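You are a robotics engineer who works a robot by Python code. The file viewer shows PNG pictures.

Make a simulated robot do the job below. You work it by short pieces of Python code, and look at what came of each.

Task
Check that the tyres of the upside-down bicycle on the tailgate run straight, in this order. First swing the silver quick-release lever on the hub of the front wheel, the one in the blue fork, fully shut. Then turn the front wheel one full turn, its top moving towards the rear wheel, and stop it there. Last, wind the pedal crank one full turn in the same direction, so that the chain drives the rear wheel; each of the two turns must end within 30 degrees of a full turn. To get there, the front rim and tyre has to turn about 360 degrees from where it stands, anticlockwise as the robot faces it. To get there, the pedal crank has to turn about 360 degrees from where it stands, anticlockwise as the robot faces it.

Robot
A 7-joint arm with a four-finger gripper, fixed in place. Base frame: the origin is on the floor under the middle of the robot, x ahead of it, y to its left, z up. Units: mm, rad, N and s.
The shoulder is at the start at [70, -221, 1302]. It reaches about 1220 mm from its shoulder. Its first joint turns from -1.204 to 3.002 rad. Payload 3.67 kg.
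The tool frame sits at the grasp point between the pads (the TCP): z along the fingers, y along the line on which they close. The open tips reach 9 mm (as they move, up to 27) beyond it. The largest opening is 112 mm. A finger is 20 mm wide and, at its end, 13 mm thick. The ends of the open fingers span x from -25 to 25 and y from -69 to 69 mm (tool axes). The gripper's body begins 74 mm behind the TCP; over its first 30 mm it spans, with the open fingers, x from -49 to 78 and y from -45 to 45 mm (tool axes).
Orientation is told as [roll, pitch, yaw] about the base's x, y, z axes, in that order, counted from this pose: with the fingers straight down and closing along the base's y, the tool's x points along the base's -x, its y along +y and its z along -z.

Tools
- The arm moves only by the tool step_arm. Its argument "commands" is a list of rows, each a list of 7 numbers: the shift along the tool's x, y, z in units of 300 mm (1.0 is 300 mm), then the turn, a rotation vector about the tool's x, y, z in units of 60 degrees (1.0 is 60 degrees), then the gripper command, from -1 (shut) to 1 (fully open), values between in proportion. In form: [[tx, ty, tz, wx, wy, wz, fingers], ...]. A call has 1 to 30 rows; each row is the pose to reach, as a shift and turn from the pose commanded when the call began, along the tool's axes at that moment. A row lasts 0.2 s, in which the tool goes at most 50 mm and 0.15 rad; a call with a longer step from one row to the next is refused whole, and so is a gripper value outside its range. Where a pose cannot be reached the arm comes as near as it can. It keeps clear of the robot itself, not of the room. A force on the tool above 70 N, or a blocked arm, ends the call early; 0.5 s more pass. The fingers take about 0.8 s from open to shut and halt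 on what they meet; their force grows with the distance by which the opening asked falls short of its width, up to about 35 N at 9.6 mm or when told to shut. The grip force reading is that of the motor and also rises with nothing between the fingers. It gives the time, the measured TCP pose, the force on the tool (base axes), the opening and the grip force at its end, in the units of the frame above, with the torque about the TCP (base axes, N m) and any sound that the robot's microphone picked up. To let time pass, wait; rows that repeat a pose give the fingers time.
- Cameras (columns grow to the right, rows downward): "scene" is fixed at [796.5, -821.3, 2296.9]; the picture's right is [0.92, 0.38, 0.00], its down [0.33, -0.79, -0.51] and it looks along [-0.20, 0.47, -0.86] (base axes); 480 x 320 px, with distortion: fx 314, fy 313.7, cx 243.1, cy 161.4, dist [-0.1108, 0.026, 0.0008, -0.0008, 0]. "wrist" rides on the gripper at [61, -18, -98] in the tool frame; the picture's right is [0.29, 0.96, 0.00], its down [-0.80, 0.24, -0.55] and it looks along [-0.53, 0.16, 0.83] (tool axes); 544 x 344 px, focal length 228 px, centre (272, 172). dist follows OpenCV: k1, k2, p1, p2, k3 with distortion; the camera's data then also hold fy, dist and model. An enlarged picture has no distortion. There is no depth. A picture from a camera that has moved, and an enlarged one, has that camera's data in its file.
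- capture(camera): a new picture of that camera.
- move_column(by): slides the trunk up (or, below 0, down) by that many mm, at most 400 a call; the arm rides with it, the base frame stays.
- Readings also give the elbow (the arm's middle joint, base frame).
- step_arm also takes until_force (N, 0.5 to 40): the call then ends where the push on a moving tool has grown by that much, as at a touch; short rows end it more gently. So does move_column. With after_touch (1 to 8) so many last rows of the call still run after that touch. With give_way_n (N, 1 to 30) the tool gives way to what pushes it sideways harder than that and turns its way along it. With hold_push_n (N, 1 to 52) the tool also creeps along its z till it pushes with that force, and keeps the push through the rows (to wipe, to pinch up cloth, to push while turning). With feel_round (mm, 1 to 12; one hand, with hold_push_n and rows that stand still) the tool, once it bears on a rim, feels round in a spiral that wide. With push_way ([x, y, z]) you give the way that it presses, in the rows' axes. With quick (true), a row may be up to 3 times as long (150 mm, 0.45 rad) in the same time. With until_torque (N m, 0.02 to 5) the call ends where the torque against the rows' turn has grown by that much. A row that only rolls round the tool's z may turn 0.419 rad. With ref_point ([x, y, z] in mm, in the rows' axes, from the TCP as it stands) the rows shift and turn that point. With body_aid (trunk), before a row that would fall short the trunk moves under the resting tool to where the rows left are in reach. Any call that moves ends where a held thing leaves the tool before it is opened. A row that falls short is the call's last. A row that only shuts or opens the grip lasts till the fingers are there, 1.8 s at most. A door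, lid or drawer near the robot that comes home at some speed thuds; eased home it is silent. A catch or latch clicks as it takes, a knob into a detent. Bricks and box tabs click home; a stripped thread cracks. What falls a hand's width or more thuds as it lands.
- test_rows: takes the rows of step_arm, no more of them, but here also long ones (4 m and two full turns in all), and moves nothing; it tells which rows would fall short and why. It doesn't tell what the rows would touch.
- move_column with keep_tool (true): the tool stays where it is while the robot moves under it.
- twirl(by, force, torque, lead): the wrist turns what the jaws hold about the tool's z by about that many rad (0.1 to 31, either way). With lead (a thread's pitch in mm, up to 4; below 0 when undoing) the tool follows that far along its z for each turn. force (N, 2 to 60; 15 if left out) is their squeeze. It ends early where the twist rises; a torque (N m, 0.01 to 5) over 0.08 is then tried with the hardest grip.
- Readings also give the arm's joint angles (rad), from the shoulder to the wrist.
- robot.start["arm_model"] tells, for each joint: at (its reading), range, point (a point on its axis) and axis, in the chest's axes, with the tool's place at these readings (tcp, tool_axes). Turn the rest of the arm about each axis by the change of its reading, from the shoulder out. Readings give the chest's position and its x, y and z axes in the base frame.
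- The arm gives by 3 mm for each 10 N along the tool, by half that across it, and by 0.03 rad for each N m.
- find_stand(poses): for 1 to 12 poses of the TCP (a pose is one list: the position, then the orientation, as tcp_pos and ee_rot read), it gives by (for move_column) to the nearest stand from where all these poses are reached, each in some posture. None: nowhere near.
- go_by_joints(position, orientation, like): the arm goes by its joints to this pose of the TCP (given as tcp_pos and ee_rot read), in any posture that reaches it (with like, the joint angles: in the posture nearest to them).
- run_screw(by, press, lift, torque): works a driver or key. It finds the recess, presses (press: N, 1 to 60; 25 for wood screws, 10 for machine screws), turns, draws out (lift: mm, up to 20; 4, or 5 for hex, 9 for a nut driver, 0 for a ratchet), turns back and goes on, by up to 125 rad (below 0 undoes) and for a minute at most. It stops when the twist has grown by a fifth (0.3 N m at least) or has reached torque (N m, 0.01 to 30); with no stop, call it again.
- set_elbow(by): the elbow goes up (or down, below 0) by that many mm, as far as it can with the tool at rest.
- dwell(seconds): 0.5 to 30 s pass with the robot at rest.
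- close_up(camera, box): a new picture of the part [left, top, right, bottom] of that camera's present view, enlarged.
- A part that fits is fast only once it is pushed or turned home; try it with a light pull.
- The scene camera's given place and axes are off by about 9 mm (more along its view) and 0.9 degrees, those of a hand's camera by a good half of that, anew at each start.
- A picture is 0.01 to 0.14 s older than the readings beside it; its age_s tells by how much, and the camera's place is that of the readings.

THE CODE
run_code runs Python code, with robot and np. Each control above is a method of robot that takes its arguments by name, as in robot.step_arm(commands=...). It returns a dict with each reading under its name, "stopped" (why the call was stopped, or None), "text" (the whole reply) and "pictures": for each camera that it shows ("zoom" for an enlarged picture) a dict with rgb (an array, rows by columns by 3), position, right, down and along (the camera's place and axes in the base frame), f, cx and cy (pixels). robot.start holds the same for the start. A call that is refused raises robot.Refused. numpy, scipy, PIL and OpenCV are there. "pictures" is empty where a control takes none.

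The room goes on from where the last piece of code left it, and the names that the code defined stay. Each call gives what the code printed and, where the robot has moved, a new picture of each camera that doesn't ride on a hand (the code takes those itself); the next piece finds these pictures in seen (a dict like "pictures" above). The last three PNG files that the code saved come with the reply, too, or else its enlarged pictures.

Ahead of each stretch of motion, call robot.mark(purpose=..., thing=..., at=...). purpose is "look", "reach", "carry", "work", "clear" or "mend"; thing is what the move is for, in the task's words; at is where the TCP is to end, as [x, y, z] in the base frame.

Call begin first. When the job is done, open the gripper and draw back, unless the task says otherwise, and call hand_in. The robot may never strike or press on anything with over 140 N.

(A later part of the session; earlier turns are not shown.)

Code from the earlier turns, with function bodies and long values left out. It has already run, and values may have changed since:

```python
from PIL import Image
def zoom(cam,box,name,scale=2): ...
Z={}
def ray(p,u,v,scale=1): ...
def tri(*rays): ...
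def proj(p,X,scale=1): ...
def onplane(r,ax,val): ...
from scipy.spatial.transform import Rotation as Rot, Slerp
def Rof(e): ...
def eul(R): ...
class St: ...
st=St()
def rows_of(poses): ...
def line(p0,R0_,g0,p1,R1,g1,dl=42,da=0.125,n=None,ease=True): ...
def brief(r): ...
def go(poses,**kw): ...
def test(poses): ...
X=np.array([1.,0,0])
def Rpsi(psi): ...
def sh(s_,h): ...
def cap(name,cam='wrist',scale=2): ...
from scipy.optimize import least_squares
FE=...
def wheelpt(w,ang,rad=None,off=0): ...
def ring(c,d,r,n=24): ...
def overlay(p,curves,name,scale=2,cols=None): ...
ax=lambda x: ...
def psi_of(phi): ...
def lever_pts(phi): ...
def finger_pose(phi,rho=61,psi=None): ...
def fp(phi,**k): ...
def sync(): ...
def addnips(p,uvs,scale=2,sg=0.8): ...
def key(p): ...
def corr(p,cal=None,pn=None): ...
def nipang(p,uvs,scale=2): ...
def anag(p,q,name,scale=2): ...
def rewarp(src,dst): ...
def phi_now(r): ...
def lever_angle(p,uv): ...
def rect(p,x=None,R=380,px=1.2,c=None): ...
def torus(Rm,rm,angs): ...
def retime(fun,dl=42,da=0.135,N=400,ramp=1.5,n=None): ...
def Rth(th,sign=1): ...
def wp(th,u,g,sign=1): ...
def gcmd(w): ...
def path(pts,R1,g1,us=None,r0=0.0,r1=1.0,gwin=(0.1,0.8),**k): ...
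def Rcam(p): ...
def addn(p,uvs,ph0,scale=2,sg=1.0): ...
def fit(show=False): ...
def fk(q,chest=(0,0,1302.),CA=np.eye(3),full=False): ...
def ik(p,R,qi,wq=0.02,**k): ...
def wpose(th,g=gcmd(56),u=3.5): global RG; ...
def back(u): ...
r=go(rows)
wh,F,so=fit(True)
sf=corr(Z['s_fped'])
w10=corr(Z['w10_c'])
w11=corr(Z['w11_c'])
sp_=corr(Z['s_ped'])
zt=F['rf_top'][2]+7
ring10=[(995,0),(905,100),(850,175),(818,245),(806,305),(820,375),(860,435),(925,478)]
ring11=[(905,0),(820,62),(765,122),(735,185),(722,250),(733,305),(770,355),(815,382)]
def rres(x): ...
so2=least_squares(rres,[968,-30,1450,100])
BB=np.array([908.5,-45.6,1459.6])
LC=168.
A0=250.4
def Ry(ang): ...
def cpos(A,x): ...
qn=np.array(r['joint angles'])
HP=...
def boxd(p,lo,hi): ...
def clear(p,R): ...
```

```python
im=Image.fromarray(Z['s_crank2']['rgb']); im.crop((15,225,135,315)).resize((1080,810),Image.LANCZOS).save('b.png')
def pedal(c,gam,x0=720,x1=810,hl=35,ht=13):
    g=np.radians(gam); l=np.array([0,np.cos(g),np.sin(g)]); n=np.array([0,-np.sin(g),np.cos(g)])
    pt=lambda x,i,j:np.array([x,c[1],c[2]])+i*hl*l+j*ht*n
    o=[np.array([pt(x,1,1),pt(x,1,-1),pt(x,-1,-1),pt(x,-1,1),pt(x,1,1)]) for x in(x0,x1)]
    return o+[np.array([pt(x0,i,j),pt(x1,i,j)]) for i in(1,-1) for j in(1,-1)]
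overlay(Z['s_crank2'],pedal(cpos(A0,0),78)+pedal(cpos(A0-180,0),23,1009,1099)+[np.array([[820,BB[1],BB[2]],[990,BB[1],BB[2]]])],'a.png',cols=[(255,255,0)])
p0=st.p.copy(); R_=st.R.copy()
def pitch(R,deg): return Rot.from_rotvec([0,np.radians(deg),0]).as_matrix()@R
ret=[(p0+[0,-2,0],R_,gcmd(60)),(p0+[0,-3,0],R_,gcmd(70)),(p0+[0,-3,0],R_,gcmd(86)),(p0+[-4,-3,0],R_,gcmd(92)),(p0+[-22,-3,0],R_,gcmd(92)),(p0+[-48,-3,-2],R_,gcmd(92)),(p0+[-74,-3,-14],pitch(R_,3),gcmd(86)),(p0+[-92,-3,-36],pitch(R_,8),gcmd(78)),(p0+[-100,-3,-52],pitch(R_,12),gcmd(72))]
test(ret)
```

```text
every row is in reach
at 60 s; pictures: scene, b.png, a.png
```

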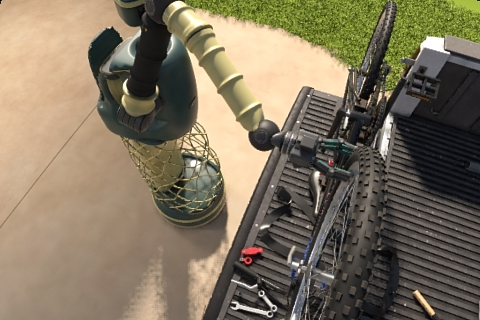

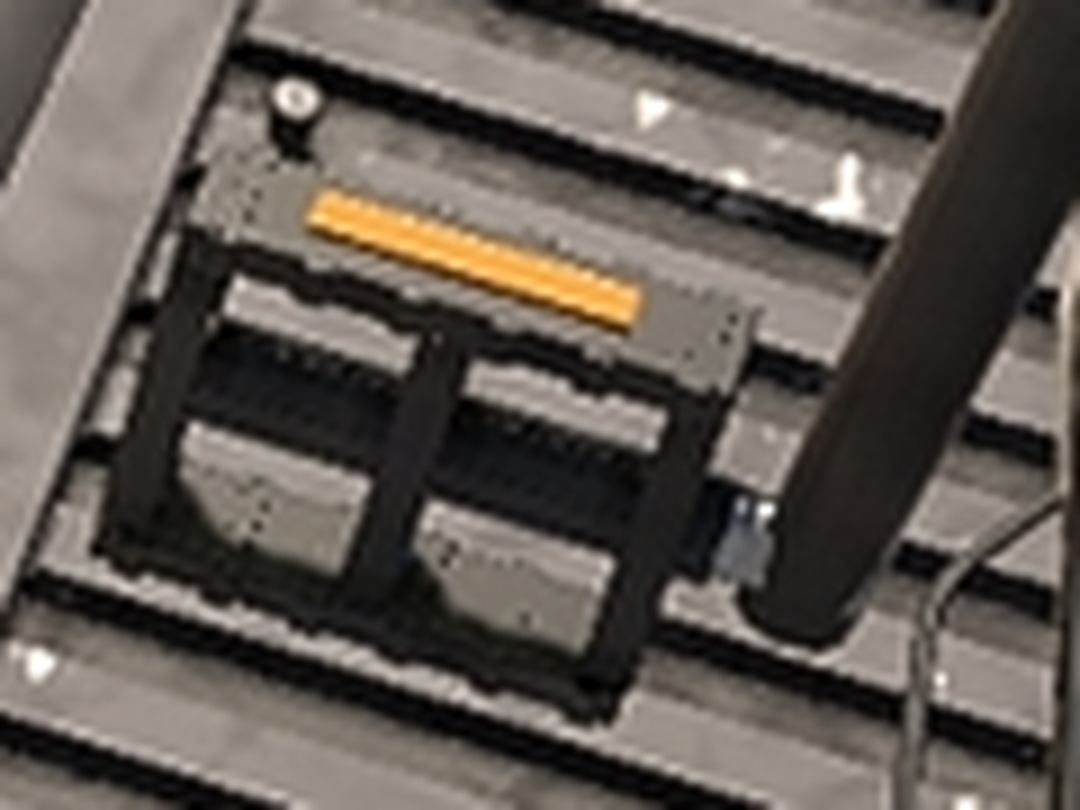

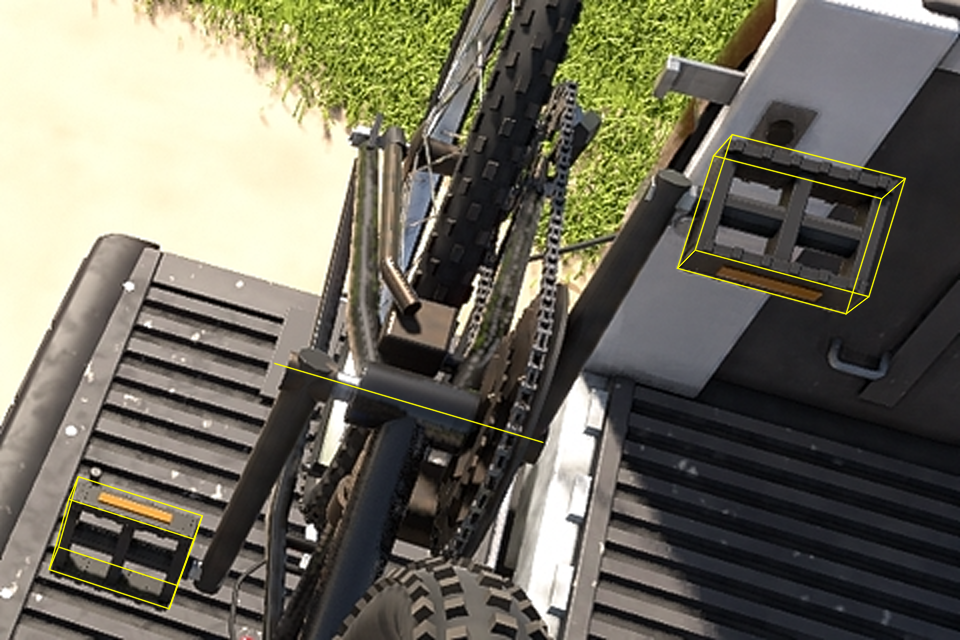

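```python
robot.mark(purpose='clear',thing='front rim and tyre',at=[float(v) for v in ret[-1][0]])
r=go(ret); print(st.p,r['chest position'])
Z['s_16']=zoom('scene',[245,235,335,295],'c.png');Z['s_16']['cam']='scene'
anag(Z['s_2'],Z['s_16'],'c.png')
W16=cap('a.png');W16['cam']='wrist'
qB=np.array(r['joint angles'])
for pE,pit,ang in [([690,-230,1330],30,-12),([690,-240,1300],35,-12),([690,-250,1290],40,-12),([690,-220,1360],25,-12)]:
  for qi in ([2.8,0.0,-0.1,2.2,0.3,0.6,-0.4],[2.7,0.3,0.3,2.2,0.6,0.7,-1.0]):
    pE=np.array(pE,float); RE=pitch(Ry(ang),pit); qE,e=ik(pE,RE,np.array(qi),wq=0.01)
    PP=[fk(qB+(qE-qB)*u) for u in np.linspace(0,1,21)]; pp=np.array([x[0] for x in PP]); d=(pp[-1]-pp[0]); d/=np.linalg.norm(d)
    print(pE,pit,qE,round(e,1),'sink',round(pp[-1,2]-pp[:,2].min()),'dev',round(np.linalg.norm(np.cross(pp-pp[0],d),axis=1).max()),'clear',np.min([clear(*x) for x in PP],0).round())
```

```text
{'stopped': None, 'time': 63.1, 'tcp_pos': [780.7, -342.6, 1552.3], 'ee_rot': [0.787, -1.272, -0.808], 'ft_force': [0.1, 0.2, 0.7], 'torque': [-0.03, 0.01, 0.04], 'grip_width': 71.5, 'grip_force': 0.0, 'joint angles': [2.958, -0.262, -0.461, 2.035, 2.265, -0.63, -1.908], 'elbow': [194.3, -102.4, 1796.2]}
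{"joints allow a turn about the tool's z of": [4.887, 0.0]}
[ 780.   -346.25 1550.15] [-0.3, -1.7, 1301.8]
c.png {'position': array([ 796.5, -821.3, 2296.9]), 'right': array([0.92, 0.38, 0.  ]), 'down': array([ 0.33, -0.79, -0.51]), 'along': array([-0.2 ,  0.47, -0.86]), 'f': 1581.0, 'cx': -3.5, 'cy': -373.1, 'age_s': 0.119}
[ 690. -230. 1330.] 30 [ 2.92 -0.35 -0.23  2.36 -0.62  0.6   0.6 ] 7.3 sink 0 dev 121 clear [ 48. 112.  72.]
[ 690. -230. 1330.] 30 [ 2.92  0.51  0.27  2.36  0.72  0.63 -1.24] 0.0 sink 48 dev 75 clear [ 46. 113.  72.]
[ 690. -240. 1300.] 35 [ 2.92 -0.21 -0.16  2.35 -0.55  0.45  0.44] 0.0 sink 0 dev 102 clear [ 56. 118.  72.]
[ 690. -240. 1300.] 35 [ 2.91  0.41  0.18  2.35  0.69  0.51 -1.15] 0.0 sink 24 dev 60 clear [ 56. 118.  72.]
[ 690. -250. 1290.] 40 [ 2.92 -0.13 -0.14  2.32 -0.62  0.32  0.43] 0.0 sink 0 dev 89 clear [ 66. 124.  72.]
[ 690. -250. 1290.] 40 [ 2.91  0.41  0.16  2.32  0.86  0.43 -1.32] 0.0 sink 13 dev 47 clear [ 66. 124.  72.]
[ 690. -220. 1360.] 25 [ 2.92  0.58  0.34  2.37  0.7   0.73 -1.27] 0.0 sink 73 dev 94 clear [ 42. 109.  72.]
[ 690. -220. 1360.] 25 [ 2.92  0.58  0.34  2.37  0.7   0.73 -1.27] 0.0 sink 73 dev 94 clear [ 42. 109.  72.]
at 63 s; pictures: scene, c.png, a.png
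```

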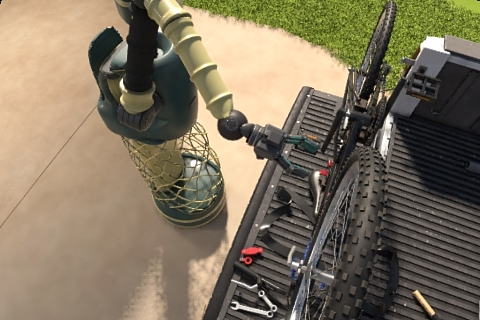

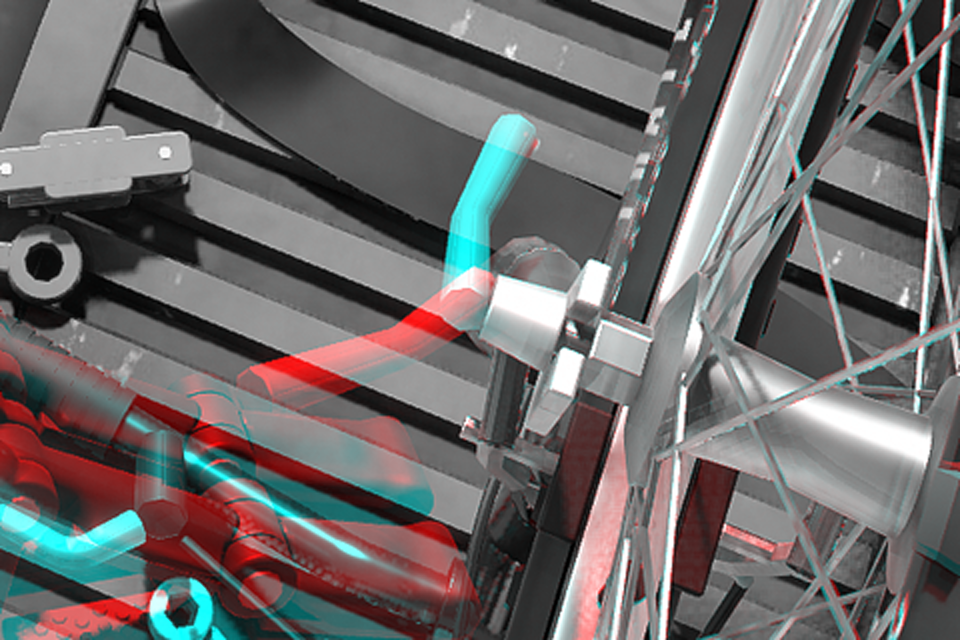

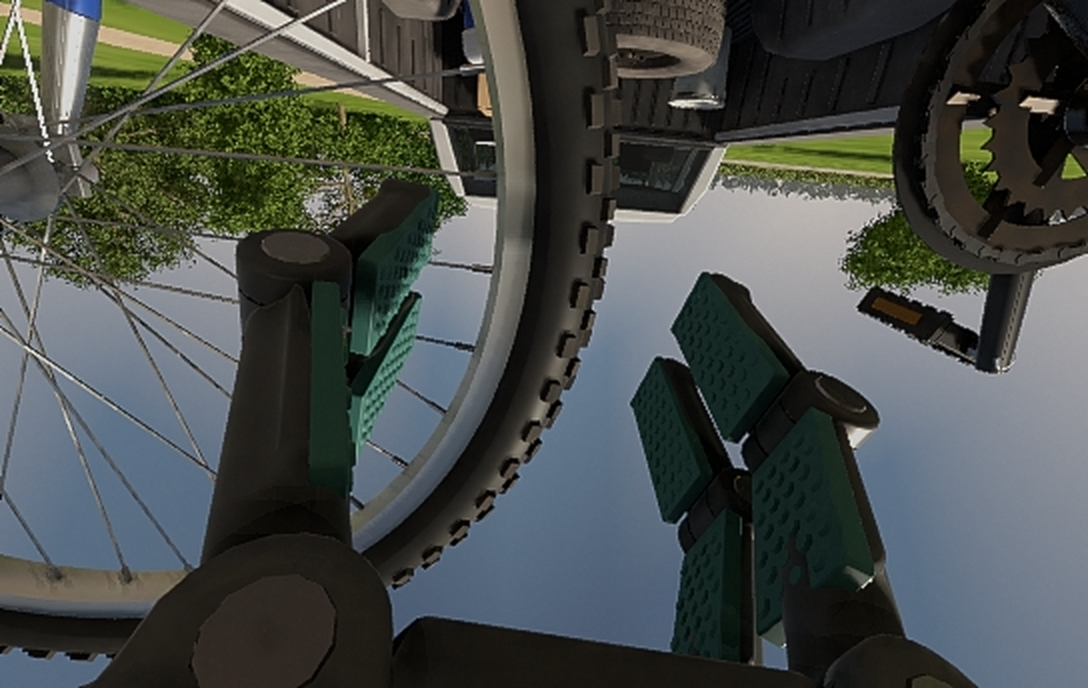

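```python
Z['w16_c']=zoom('wrist',[404,0,544,200],'c.png');Z['w16_c']['cam']='wrist'
pE=np.array([690,-248,1290.]); RE=pitch(Ry(-12),38); qE,e=ik(pE,RE,np.array([2.7,0.35,0.3,2.2,0.6,0.7,-1.0]),wq=0.01); print(qE,e)
robot.mark(purpose='reach',thing='pedal crank',at=[float(v) for v in cpos(A0,745)])
r=robot.go_by_joints(position=[float(v) for v in pE],orientation=[float(v) for v in eul(RE)],like=[float(v) for v in qE])
st.last=r; st.p=pE; st.R=RE; brief(r); print(r['chest position'],eul(RE))
W17=cap('a.png');W17['cam']='wrist'
Image.open('c.png').save('c2.png')
```

```text
c.png {'position': array([ 671.4, -347.8, 1512.2]), 'right': array([-0.02,  1.  , -0.07]), 'down': array([-0.37,  0.06,  0.93]), 'along': array([0.93, 0.04, 0.37]), 'f': 391.9, 'cx': 76.2, 'cy': 295.8, 'age_s': 0.117}
[ 2.9   0.45  0.18  2.33  0.81  0.49 -1.3 ] 0.003859208570812845
{'stopped': None, 'time': 67.2, 'tcp_pos': [689.7, -246.8, 1289.6], 'ee_rot': [-0.258, -0.88, 0.33], 'ft_force': [0.0, -0.5, -0.3], 'torque': [0.0, 0.02, 0.0], 'grip_width': 71.5, 'grip_force': 0.1, 'joint angles': [2.906, 0.429, 0.173, 2.33, 0.791, 0.475, -1.265], 'elbow': [217.2, -432.9, 1755.9]}
[-0.3, -1.3, 1301.9] [-0.26 -0.88  0.33]
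at 67 s; pictures: scene, c.png, a.png, c2.png
```

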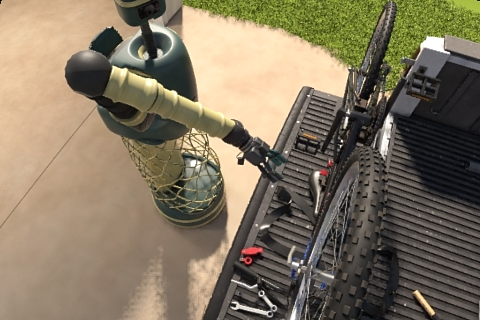

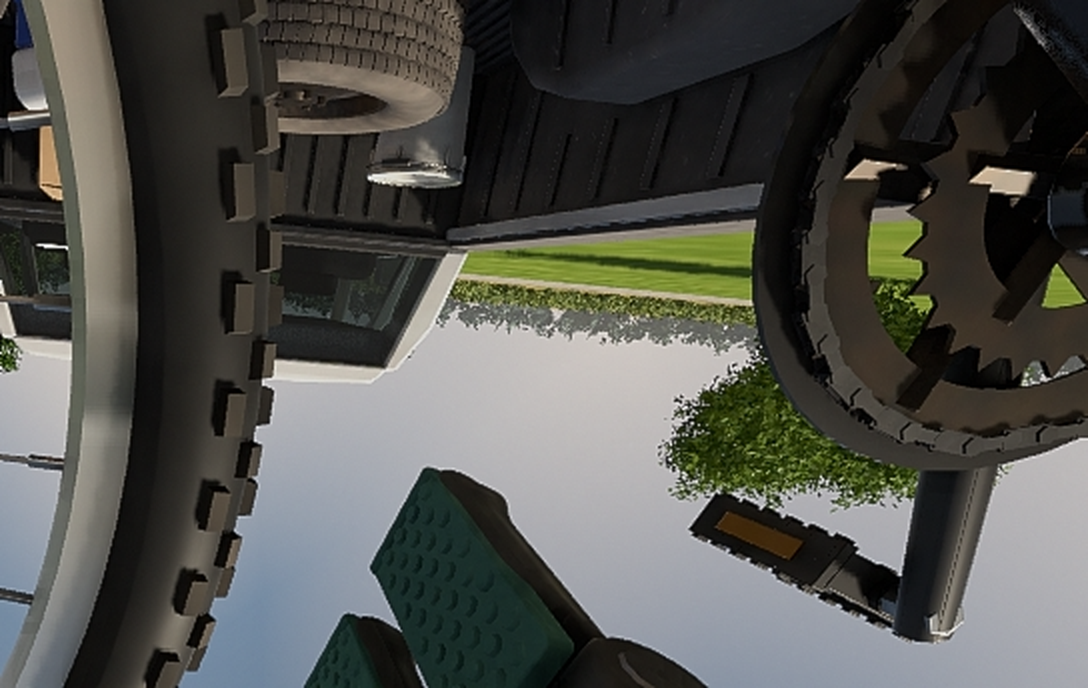

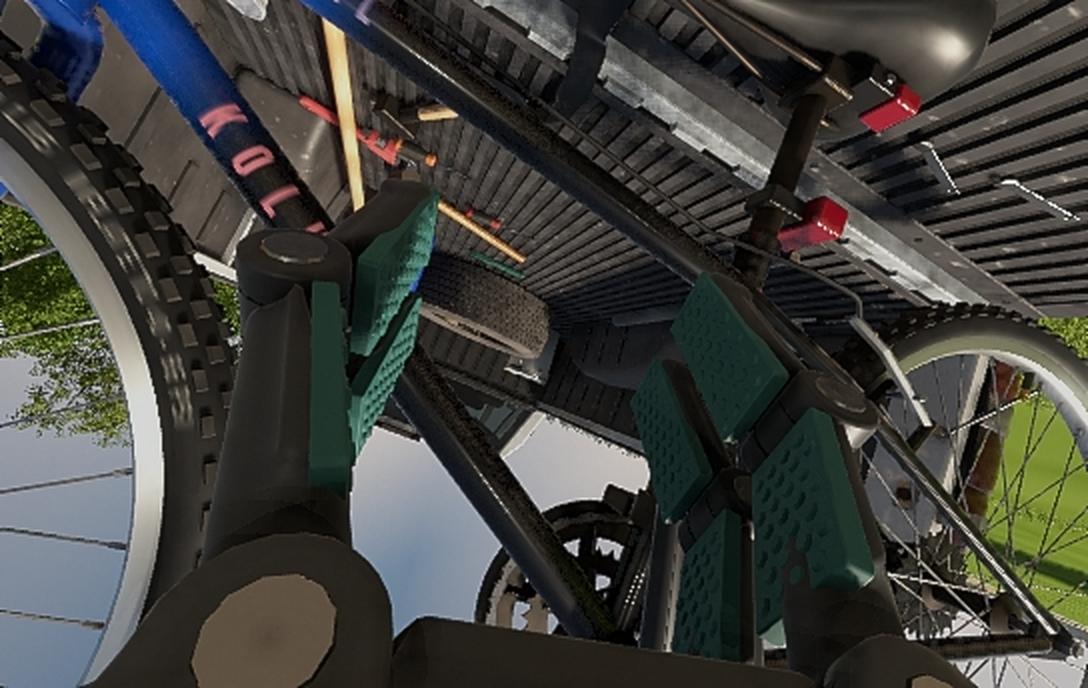

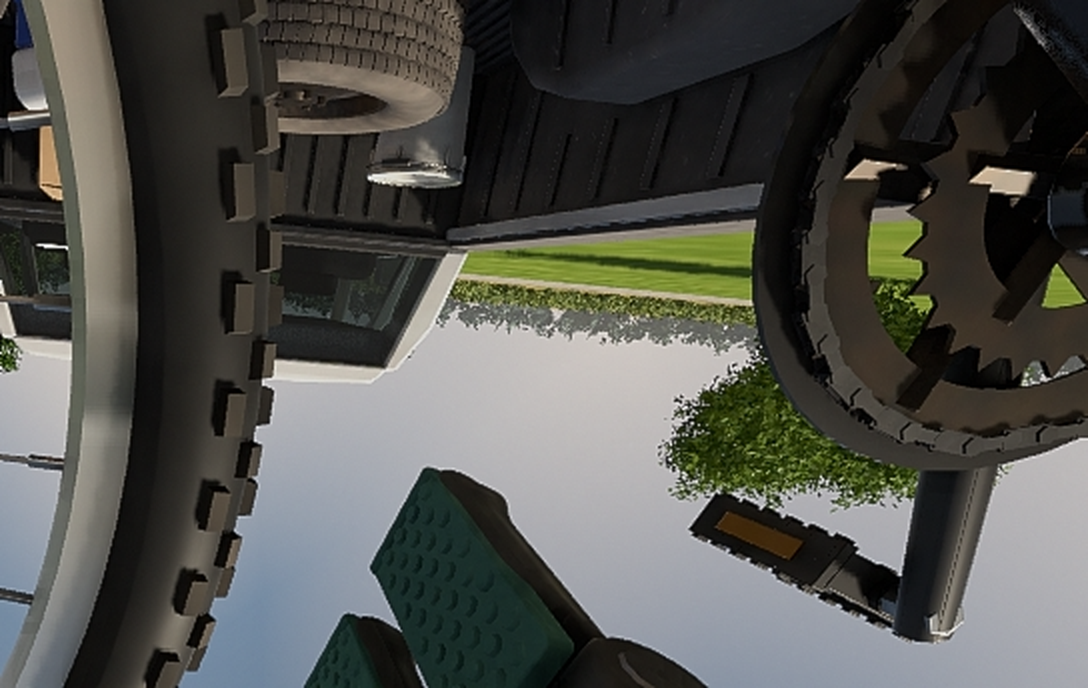

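```python
Z['s_ped']=zoom('scene',[286,122,334,154],'b.png');Z['s_ped']['cam']='scene'
def Rp(ang,pit): 
    R=Ry(ang); return Rot.from_rotvec(R[:,1]*np.radians(pit)).as_matrix()@R
RP=Rp(-12,6); print(RP)
pS=cpos(A0,677)
pth=path([[672,-190,1294],[671,-140,1299],pS],RP,gcmd(70),dl=30,da=0.12)
print(len(pth),np.min([clear(p_,R_) for p_,R_,_ in pth],0))
t=test(pth+[(cpos(A0,745),RP,0)]+[(cpos(A,745),RP,0) for A in np.linspace(A0-20,A0-360,18)])
if 'every row' in t['text']:
    r=go(pth); print(st.p,r['chest position'])
    W18=cap('a.png');W18['cam']='wrist'
    overlay(W18,pedal(cpos(A0,0),78)+[np.array([[820,BB[1],BB[2]],[990,BB[1],BB[2]]])],'c.png',cols=[(255,255,0)])
```

```text
b.png {'position': array([ 796.5, -821.3, 2296.9]), 'right': array([0.92, 0.38, 0.  ]), 'down': array([ 0.33, -0.79, -0.51]), 'along': array([-0.2 ,  0.47, -0.86]), 'f': 3073.7, 'cx': -421.2, 'cy': 391.7, 'age_s': 0.116}
[[-0.1  -0.    0.99]
 [-0.21  0.98 -0.02]
 [-0.97 -0.21 -0.1 ]]
7 [ 22.68 115.5  156.64]
every row is in reach
{'stopped': None, 'time': 69.2, 'tcp_pos': [678.4, -103.2, 1299.8], 'ee_rot': [-1.109, -1.342, 1.097], 'ft_force': [-0.4, -0.3, -0.7], 'torque': [0.0, -0.02, 0.03], 'grip_width': 69.5, 'grip_force': 0.0, 'joint angles': [2.585, 0.321, 0.534, 2.457, 0.37, 1.372, -0.803], 'elbow': [361.6, -370.3, 1711.9]}
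{"joints allow a turn about the tool's z of": [5.585, -1.396]}
[ 677.   -101.96 1301.33] [0.3, -1.3, 1302.7]
at 69 s; pictures: scene, b.png, a.png, c.png
```

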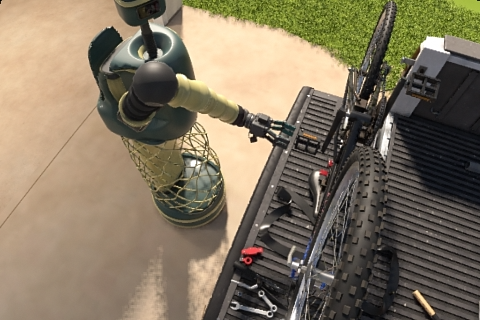

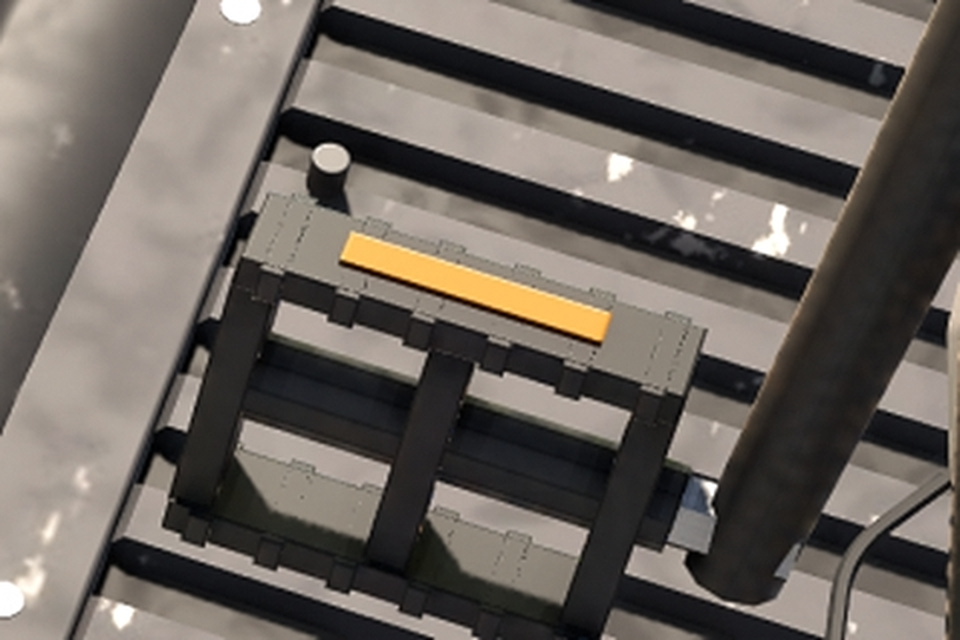

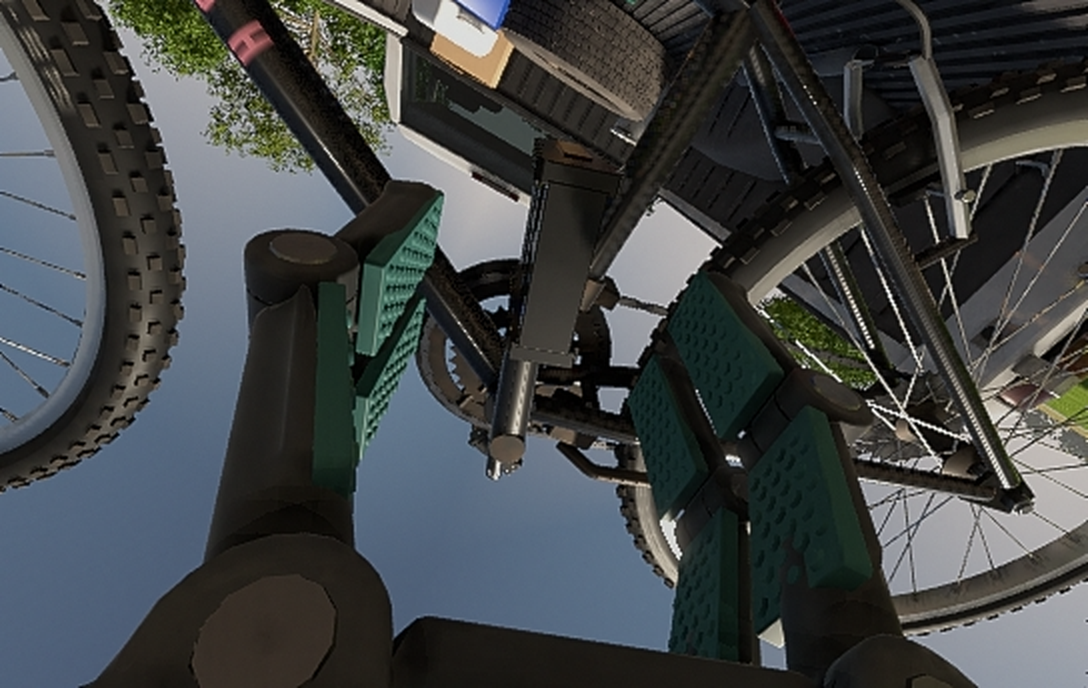

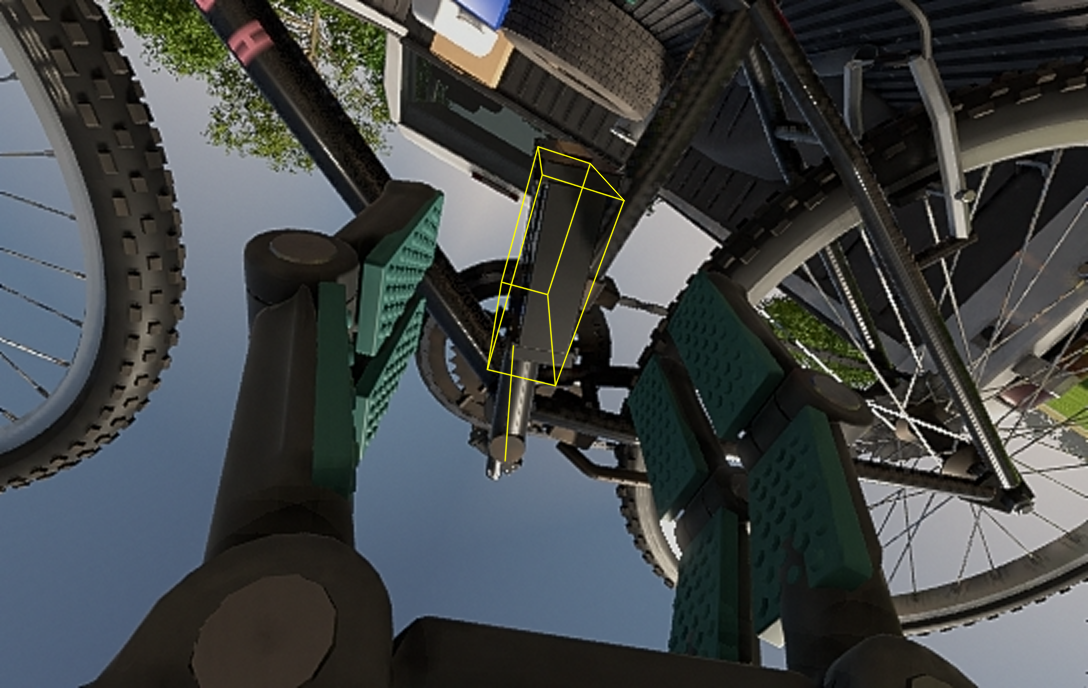

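```python
def zoomb(cam,box,name,gain=2.0):
    p=robot.close_up(camera=cam,box=box)['pictures']['zoom']; p['cam']=cam
    im=(255*(p['rgb']/255.)**(1/gain)).astype(np.uint8); Image.fromarray(im).resize((im.shape[1]*2,im.shape[0]*2),Image.LANCZOS).save(name); return p
Z['w18_p']=zoomb('wrist',[190,62,380,192],'a.png')
Z['w18_b']=zoomb('wrist',[205,175,305,245],'b.png')
Z['s_bb']=zoomb('scene',[322,98,376,134],'c.png',1.5)
```

```text
at 69 s; pictures: a.png, b.png, c.png
```

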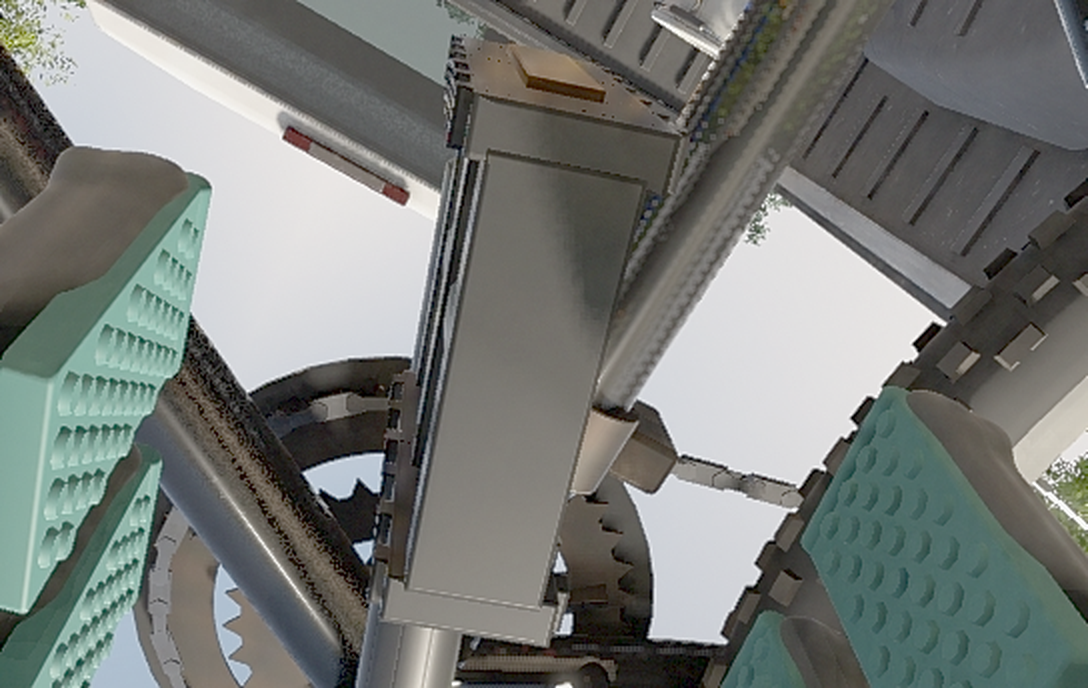

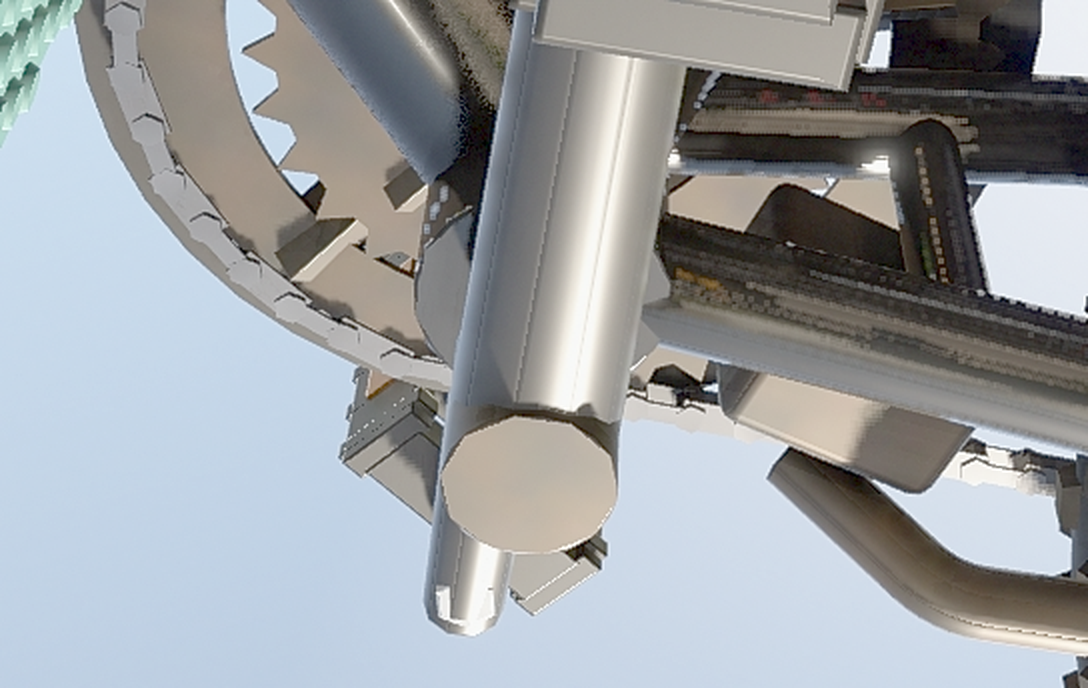

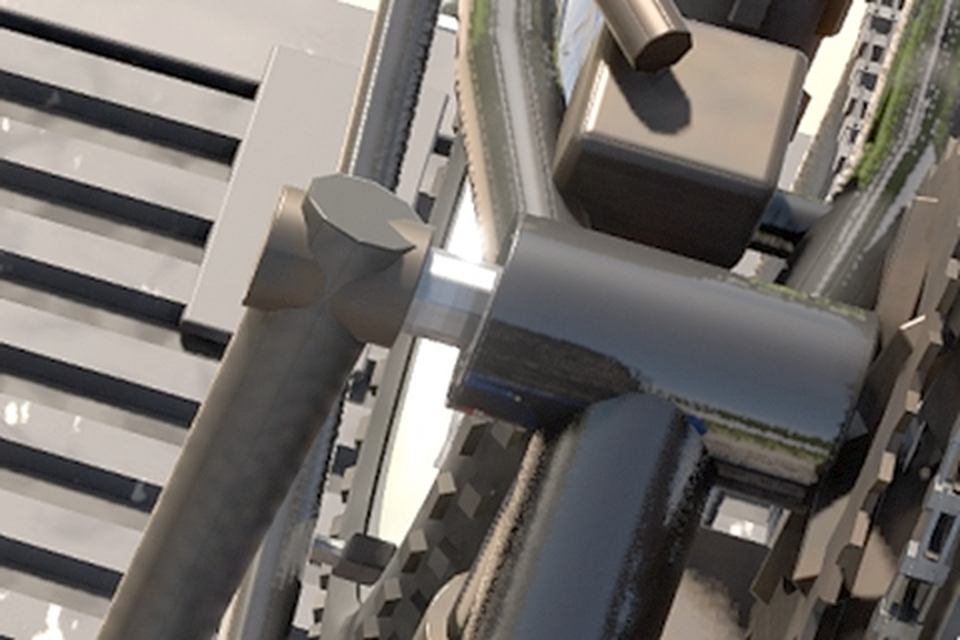

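```python
FE['boss']=[(Z['w18_b'],530,484),(Z['s_bb'],264,245)]
FE['pt-']=[(Z['w18_p'],381,620),(Z['s_ped'],241,258)]
FE['pt+']=[(Z['w18_p'],548,645),(Z['s_ped'],268,194)]
FE['pb-']=[(Z['w18_p'],472,93),(Z['s_ped'],164,523)]
FE['rf_top'].append((Z['w16_c'],715,528));FE['rf_bot'].append((Z['w16_c'],730,513));FE['rn_top'].append((Z['w16_c'],790,558));FE['rn_bot'].append((Z['w16_c'],803,541))
FE['farend']=[(Z['w18_b'],463,614),(Z['w16_c'],927,630),(Z['s_fped'],302,226)]
wh,F,so=fit(True)
wp18=corr(Z['w18_p']); xe=np.mean([F[k][0] for k in('pt-','pt+','pb-')])
cs=np.array([onplane(ray(wp18,*uv,2),0,xe) for uv in [(381,620),(548,645),(680,135),(472,93)]]); print(cs)
PS=cs.mean(0); l=(cs[0]+cs[1]-cs[2]-cs[3])/2; print('spindle',PS,'gamma',np.degrees(np.arctan2(l[2],l[1])),'len',np.linalg.norm(l),'thick',np.linalg.norm(cs[0]-cs[1]))
d=PS-F['boss']; print('crank',np.hypot(d[1],d[2]),np.degrees(np.arctan2(d[2],d[1]))%360)
d=F['farend']-F['boss']; print('far',np.hypot(d[1],d[2]),np.degrees(np.arctan2(d[2],d[1]))%360)
```

```text
wrist [-1.76 -4.68  2.29 -0.2   0.02 -0.43] [0.88 1.05 1.5  0.16 0.11 0.17] 
scene [-2.77  2.3   0.55  0.1  -0.05  0.34] [3.71 3.36 3.66 0.17 0.27 0.2 ] 
wheel [ 910.18 -625.08 1538.88    0.     -0.02  261.84    0.05] [1.58 0.73 0.78 0.16 0.12 0.8  0.2 ] rms 0.5803220070261361
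[ 372.9 -610.9 1886.6] [ 0.34  0.18  0.   -0.09  0.    0.01] -0.01
[ 573.4 -131.  1256.1] [ 0.06 -0.22  0.1   0.12  0.02  0.01] -0.0
[ 583.5 -747.7 1628.3] [-0.52 -0.24  1.35 -0.06 -0.01 -0.03] 0.01
[ 641.5 -637.6 1530.2] [ 0.2  -0.47 -0.04  0.1   0.11  0.03] 3.51
[ 671.4 -347.8 1512.2] [ 0.31 -0.19 -0.25  0.08  0.2  -0.02] 0.0
[ 701.3 -707.2 1584.3] [-0.3  -0.54 -0.81  0.04 -0.17 -0.07] 0.2
[ 712.5 -887.1 1630.9] [ 0.81 -0.11 -0.3  -0.01 -0.04  0.03] -1.73
[ 729.9 -361.5 1457.7] [-0.25  0.7   0.21 -0.05  0.09 -0.07] 1.84
[ 781.3 -347.5 1539.7] [-0.18 -0.16  0.15  0.02 -0.07 -0.04] -0.0
[ 784.6 -358.5 1462.2] [-0.18  0.79  0.02 -0.28 -0.05  0.11] -0.0
tip [ 791.35 -674.22 1581.61] [1.34 0.76 0.75]
pr+ [ 852.34 -611.01 1551.03] [1.49 0.89 0.86]
pr- [ 852.88 -642.01 1551.05] [1.65 0.93 1.28]
bend [ 819.01 -645.73 1556.8 ] [1.61 0.92 1.28]
handle [2202.96 -557.86 1000.19] [55.2   6.55 23.04]
redlight [876.13  13.22 944.29] [ 4.89  7.2  11.05]
capout [ 834.99 -627.8  1540.85] [1.61 0.92 1.3 ]
capin [ 850.9  -626.3  1538.95] [1.64 0.93 1.31]
root [ 833.46 -621.29 1534.41] [1.66 0.95 1.37]
rf_top [1077.14  -26.31 1607.64] [2.65 2.34 1.82]
rf_bot [1077.59  -22.57 1598.46] [2.66 2.37 1.81]
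rn_top [1025.64  -27.26 1607.73] [2.51 2.36 1.82]
rn_bot [1025.54  -23.42 1598.49] [2.49 2.34 1.79]
boss [ 827.67  -46.76 1453.71] [2.34 1.57 1.74]
pt- [ 720.17 -102.63 1330.07] [2.67 1.26 1.46]
pt+ [ 719.98  -80.6  1322.78] [2.64 1.42 1.4 ]
pb- [ 720.49 -123.73 1265.67] [2.99 1.16 1.1 ]
farend [ 986.89   12.41 1624.71] [2.35 2.14 1.91]
[[ 720.21 -102.61 1330.1 ]
 [ 720.21  -80.5  1322.9 ]
 [ 720.21 -101.15 1258.33]
 [ 720.21 -123.76 1265.64]]
spindle [ 720.21 -102.   1294.24] gamma 72.051180336512 len 67.81827766385159 thick 23.256698875733576
crank 168.76184364736 250.89036836520563
far 180.95379370048664 70.91665949218489
at 69 s; pictures: none, as the robot has not moved
```

```python
BB=np.array([908.5,-46.8,1453.7]); LC=168.9; A0=250.9; XP=741.
RP=Rp(-18,4)
tg=cpos(A0,XP)+[0,0.6,0.6]
robot.mark(purpose='reach',thing='pedal crank',at=[float(v) for v in tg])
rows=path([[690,-101.5,1296],tg],RP,gcmd(48),dl=18,r1=0.5,gwin=(0.3,1.0))
rows+=[(tg,RP,gcmd(32)),(tg,RP,gcmd(16)),(tg,RP,gcmd(16)),(tg,RP,gcmd(16)),(tg,RP,gcmd(16))]
r=go(rows); print(st.p,r['chest position'])
W19=cap('a.png');W19['cam']='wrist'
Z['s_rw0']=zoomb('scene',[335,0,425,90],'b.png',1.3)
```

```text
{'stopped': None, 'time': 72.5, 'tcp_pos': [739.5, -99.9, 1294.8], 'ee_rot': [-1.353, -1.248, 1.34], 'ft_force': [-1.1, 0.4, 0.4], 'torque': [0.02, -0.39, 0.01], 'grip_width': 25.9, 'grip_force': 34.6, 'joint angles': [2.541, 0.267, 0.483, 2.323, 0.318, 1.311, -0.874], 'elbow': [383.5, -340.2, 1700.3]}
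{'mean force': [-0.83, 0.23, 1.14], "joints allow a turn about the tool's z of": [5.76, -1.222]}
[ 741.   -101.47 1294.7 ] [-0.8, -1.1, 1300.5]
at 72 s; pictures: scene, a.png, b.png
```

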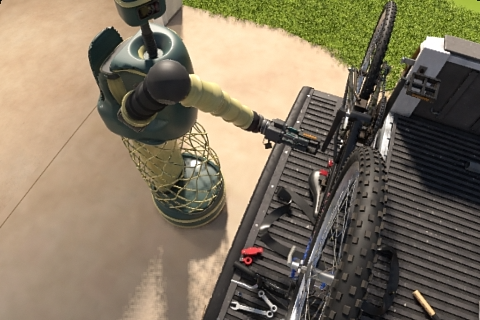

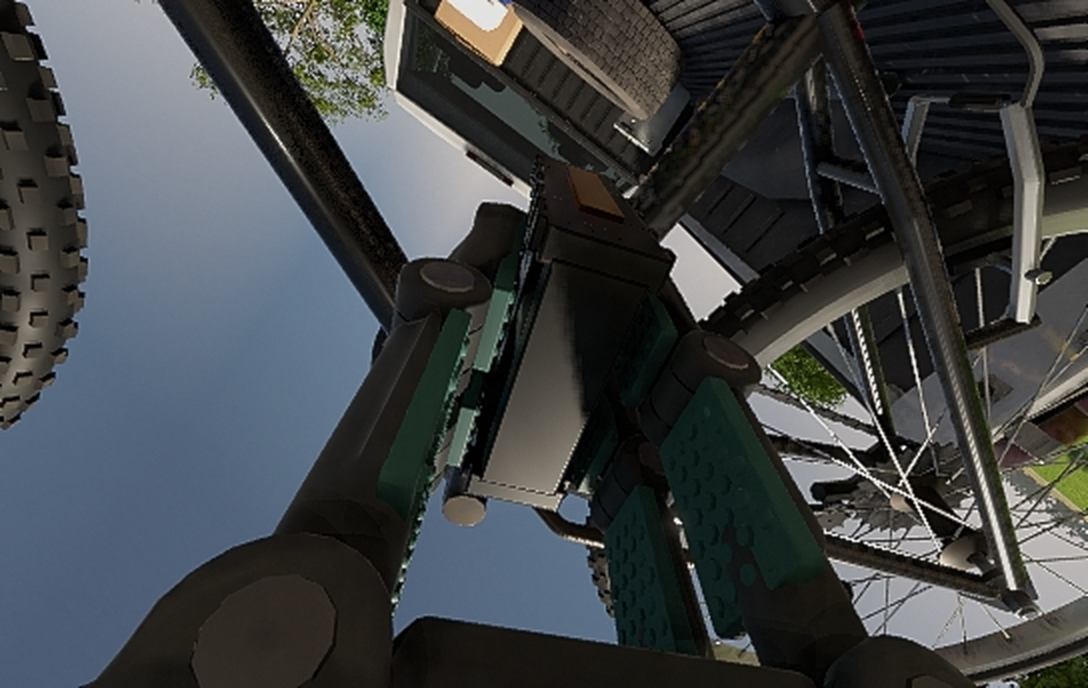

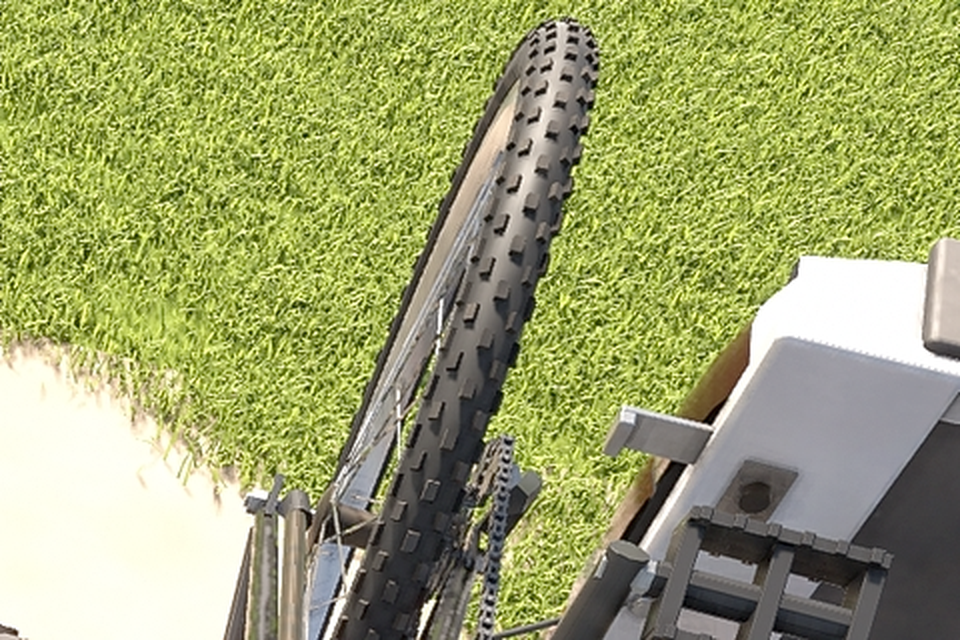

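```python
GP=gcmd(17)
def cp(A): return (cpos(A,XP),RP,GP)
robot.mark(purpose='work',thing='pedal crank',at=[float(v) for v in cpos(A0,XP)])
r=go([cp(A0-d) for d in (0.7,2.2,4.5,7.5,10.5,13,14.4,15)]); print(st.p,r['chest position'])
def crep(r):
    p=np.array(r['tcp_pos']); d=(p-BB)[1:]; A=np.degrees(np.arctan2(d[1],d[0]))%360; f=np.array(r['ft_force'])[1:]; e=d/np.linalg.norm(d)
    print('A',A.round(1),'r',np.linalg.norm(d).round(1),'F radial',(f@e).round(1),'F tang(+A)',(f@[-e[1],e[0]]).round(1))
crep(r)
W20=cap('a.png');W20['cam']='wrist'
Z['s_rw1']=zoomb('scene',[335,0,425,90],'b.png',1.3)
anag(Z['s_rw0'],Z['s_rw1'],'b.png')
```

```text
{'stopped': None, 'time': 74.3, 'tcp_pos': [740.1, -140.0, 1315.7], 'ee_rot': [-1.354, -1.248, 1.345], 'ft_force': [-0.8, 3.3, 2.7], 'torque': [-0.01, 0.16, -0.02], 'grip_width': 25.9, 'grip_force': 35.2, 'joint angles': [2.599, 0.344, 0.424, 2.34, 0.258, 1.248, -0.894], 'elbow': [352.4, -383.3, 1708.4]}
{"joints allow a turn about the tool's z of": [5.585, -1.396]}
[ 741.   -141.49 1313.84] [-0.3, 0.7, 1301.2]
A 236.0 r 166.5 F radial -4.1 F tang(+A) 1.2
at 75 s; pictures: scene, a.png, b.png
```

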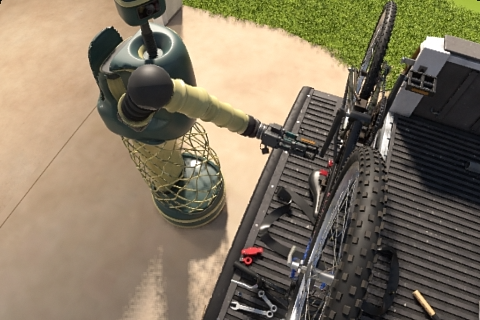

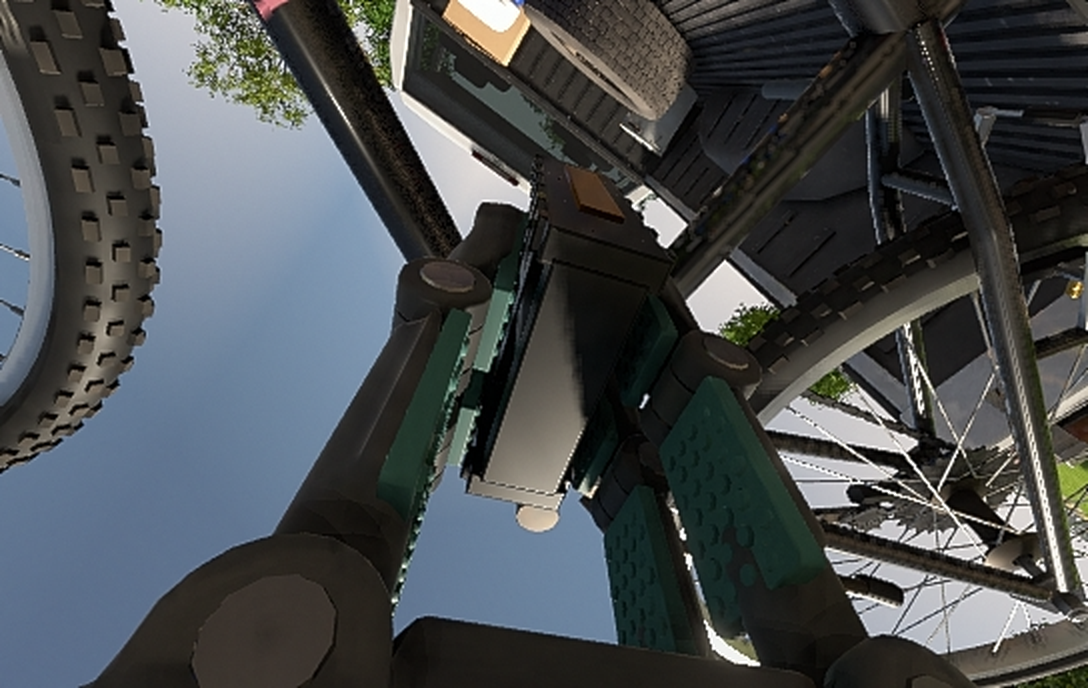

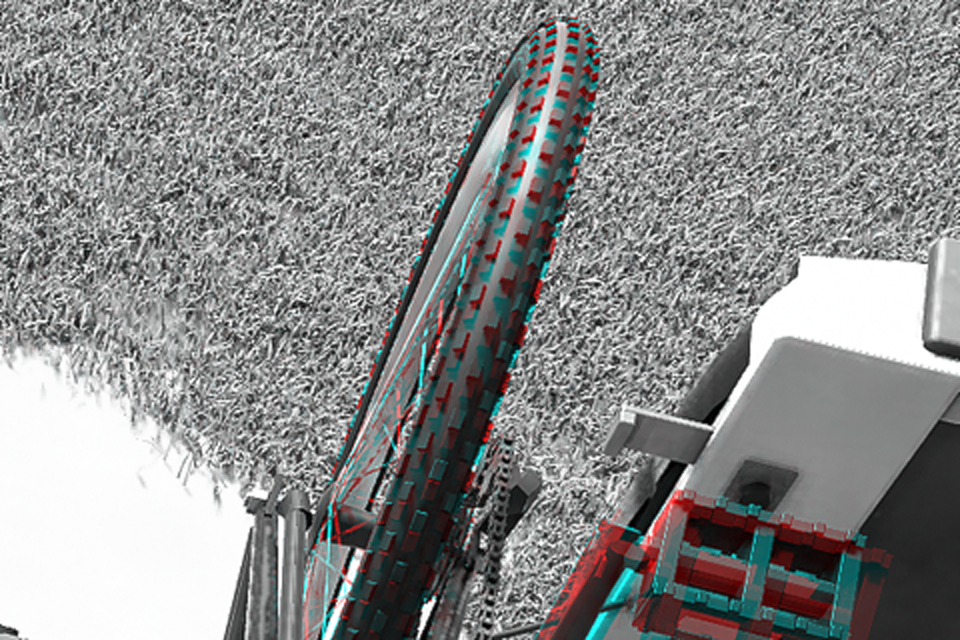

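```python
OFF=np.array([0,0.8,1.6]); LC=168.5
def cp(A): return (cpos(A,XP)+OFF,RP,GP)
rows=retime(lambda u:cp(A0-15-175*u),ramp=4,n=30)
r=go(rows); print(st.p,r['chest position']); crep(r)
W21=cap('a.png');W21['cam']='wrist'
Z['s_rw2']=zoomb('scene',[335,0,425,90],'b.png',1.3)
```

```text
{'stopped': None, 'time': 83.5, 'tcp_pos': [740.2, 37.9, 1605.5], 'ee_rot': [-1.335, -1.246, 1.316], 'ft_force': [1.1, 1.1, 2.8], 'torque': [-0.01, 0.36, -0.23], 'grip_width': 25.9, 'grip_force': 35.0, 'joint angles': [2.667, 0.361, 1.03, 1.977, 0.911, 1.189, -1.592], 'elbow': [313.1, -378.8, 1737.3]}
{"joints allow a turn about the tool's z of": [5.76, -1.571]}
[ 741.     35.95 1602.53] [0.2, 1.0, 1300.9]
A 60.8 r 173.8 F radial 3.0 F tang(+A) 0.4
at 85 s; pictures: scene, a.png, b.png
```

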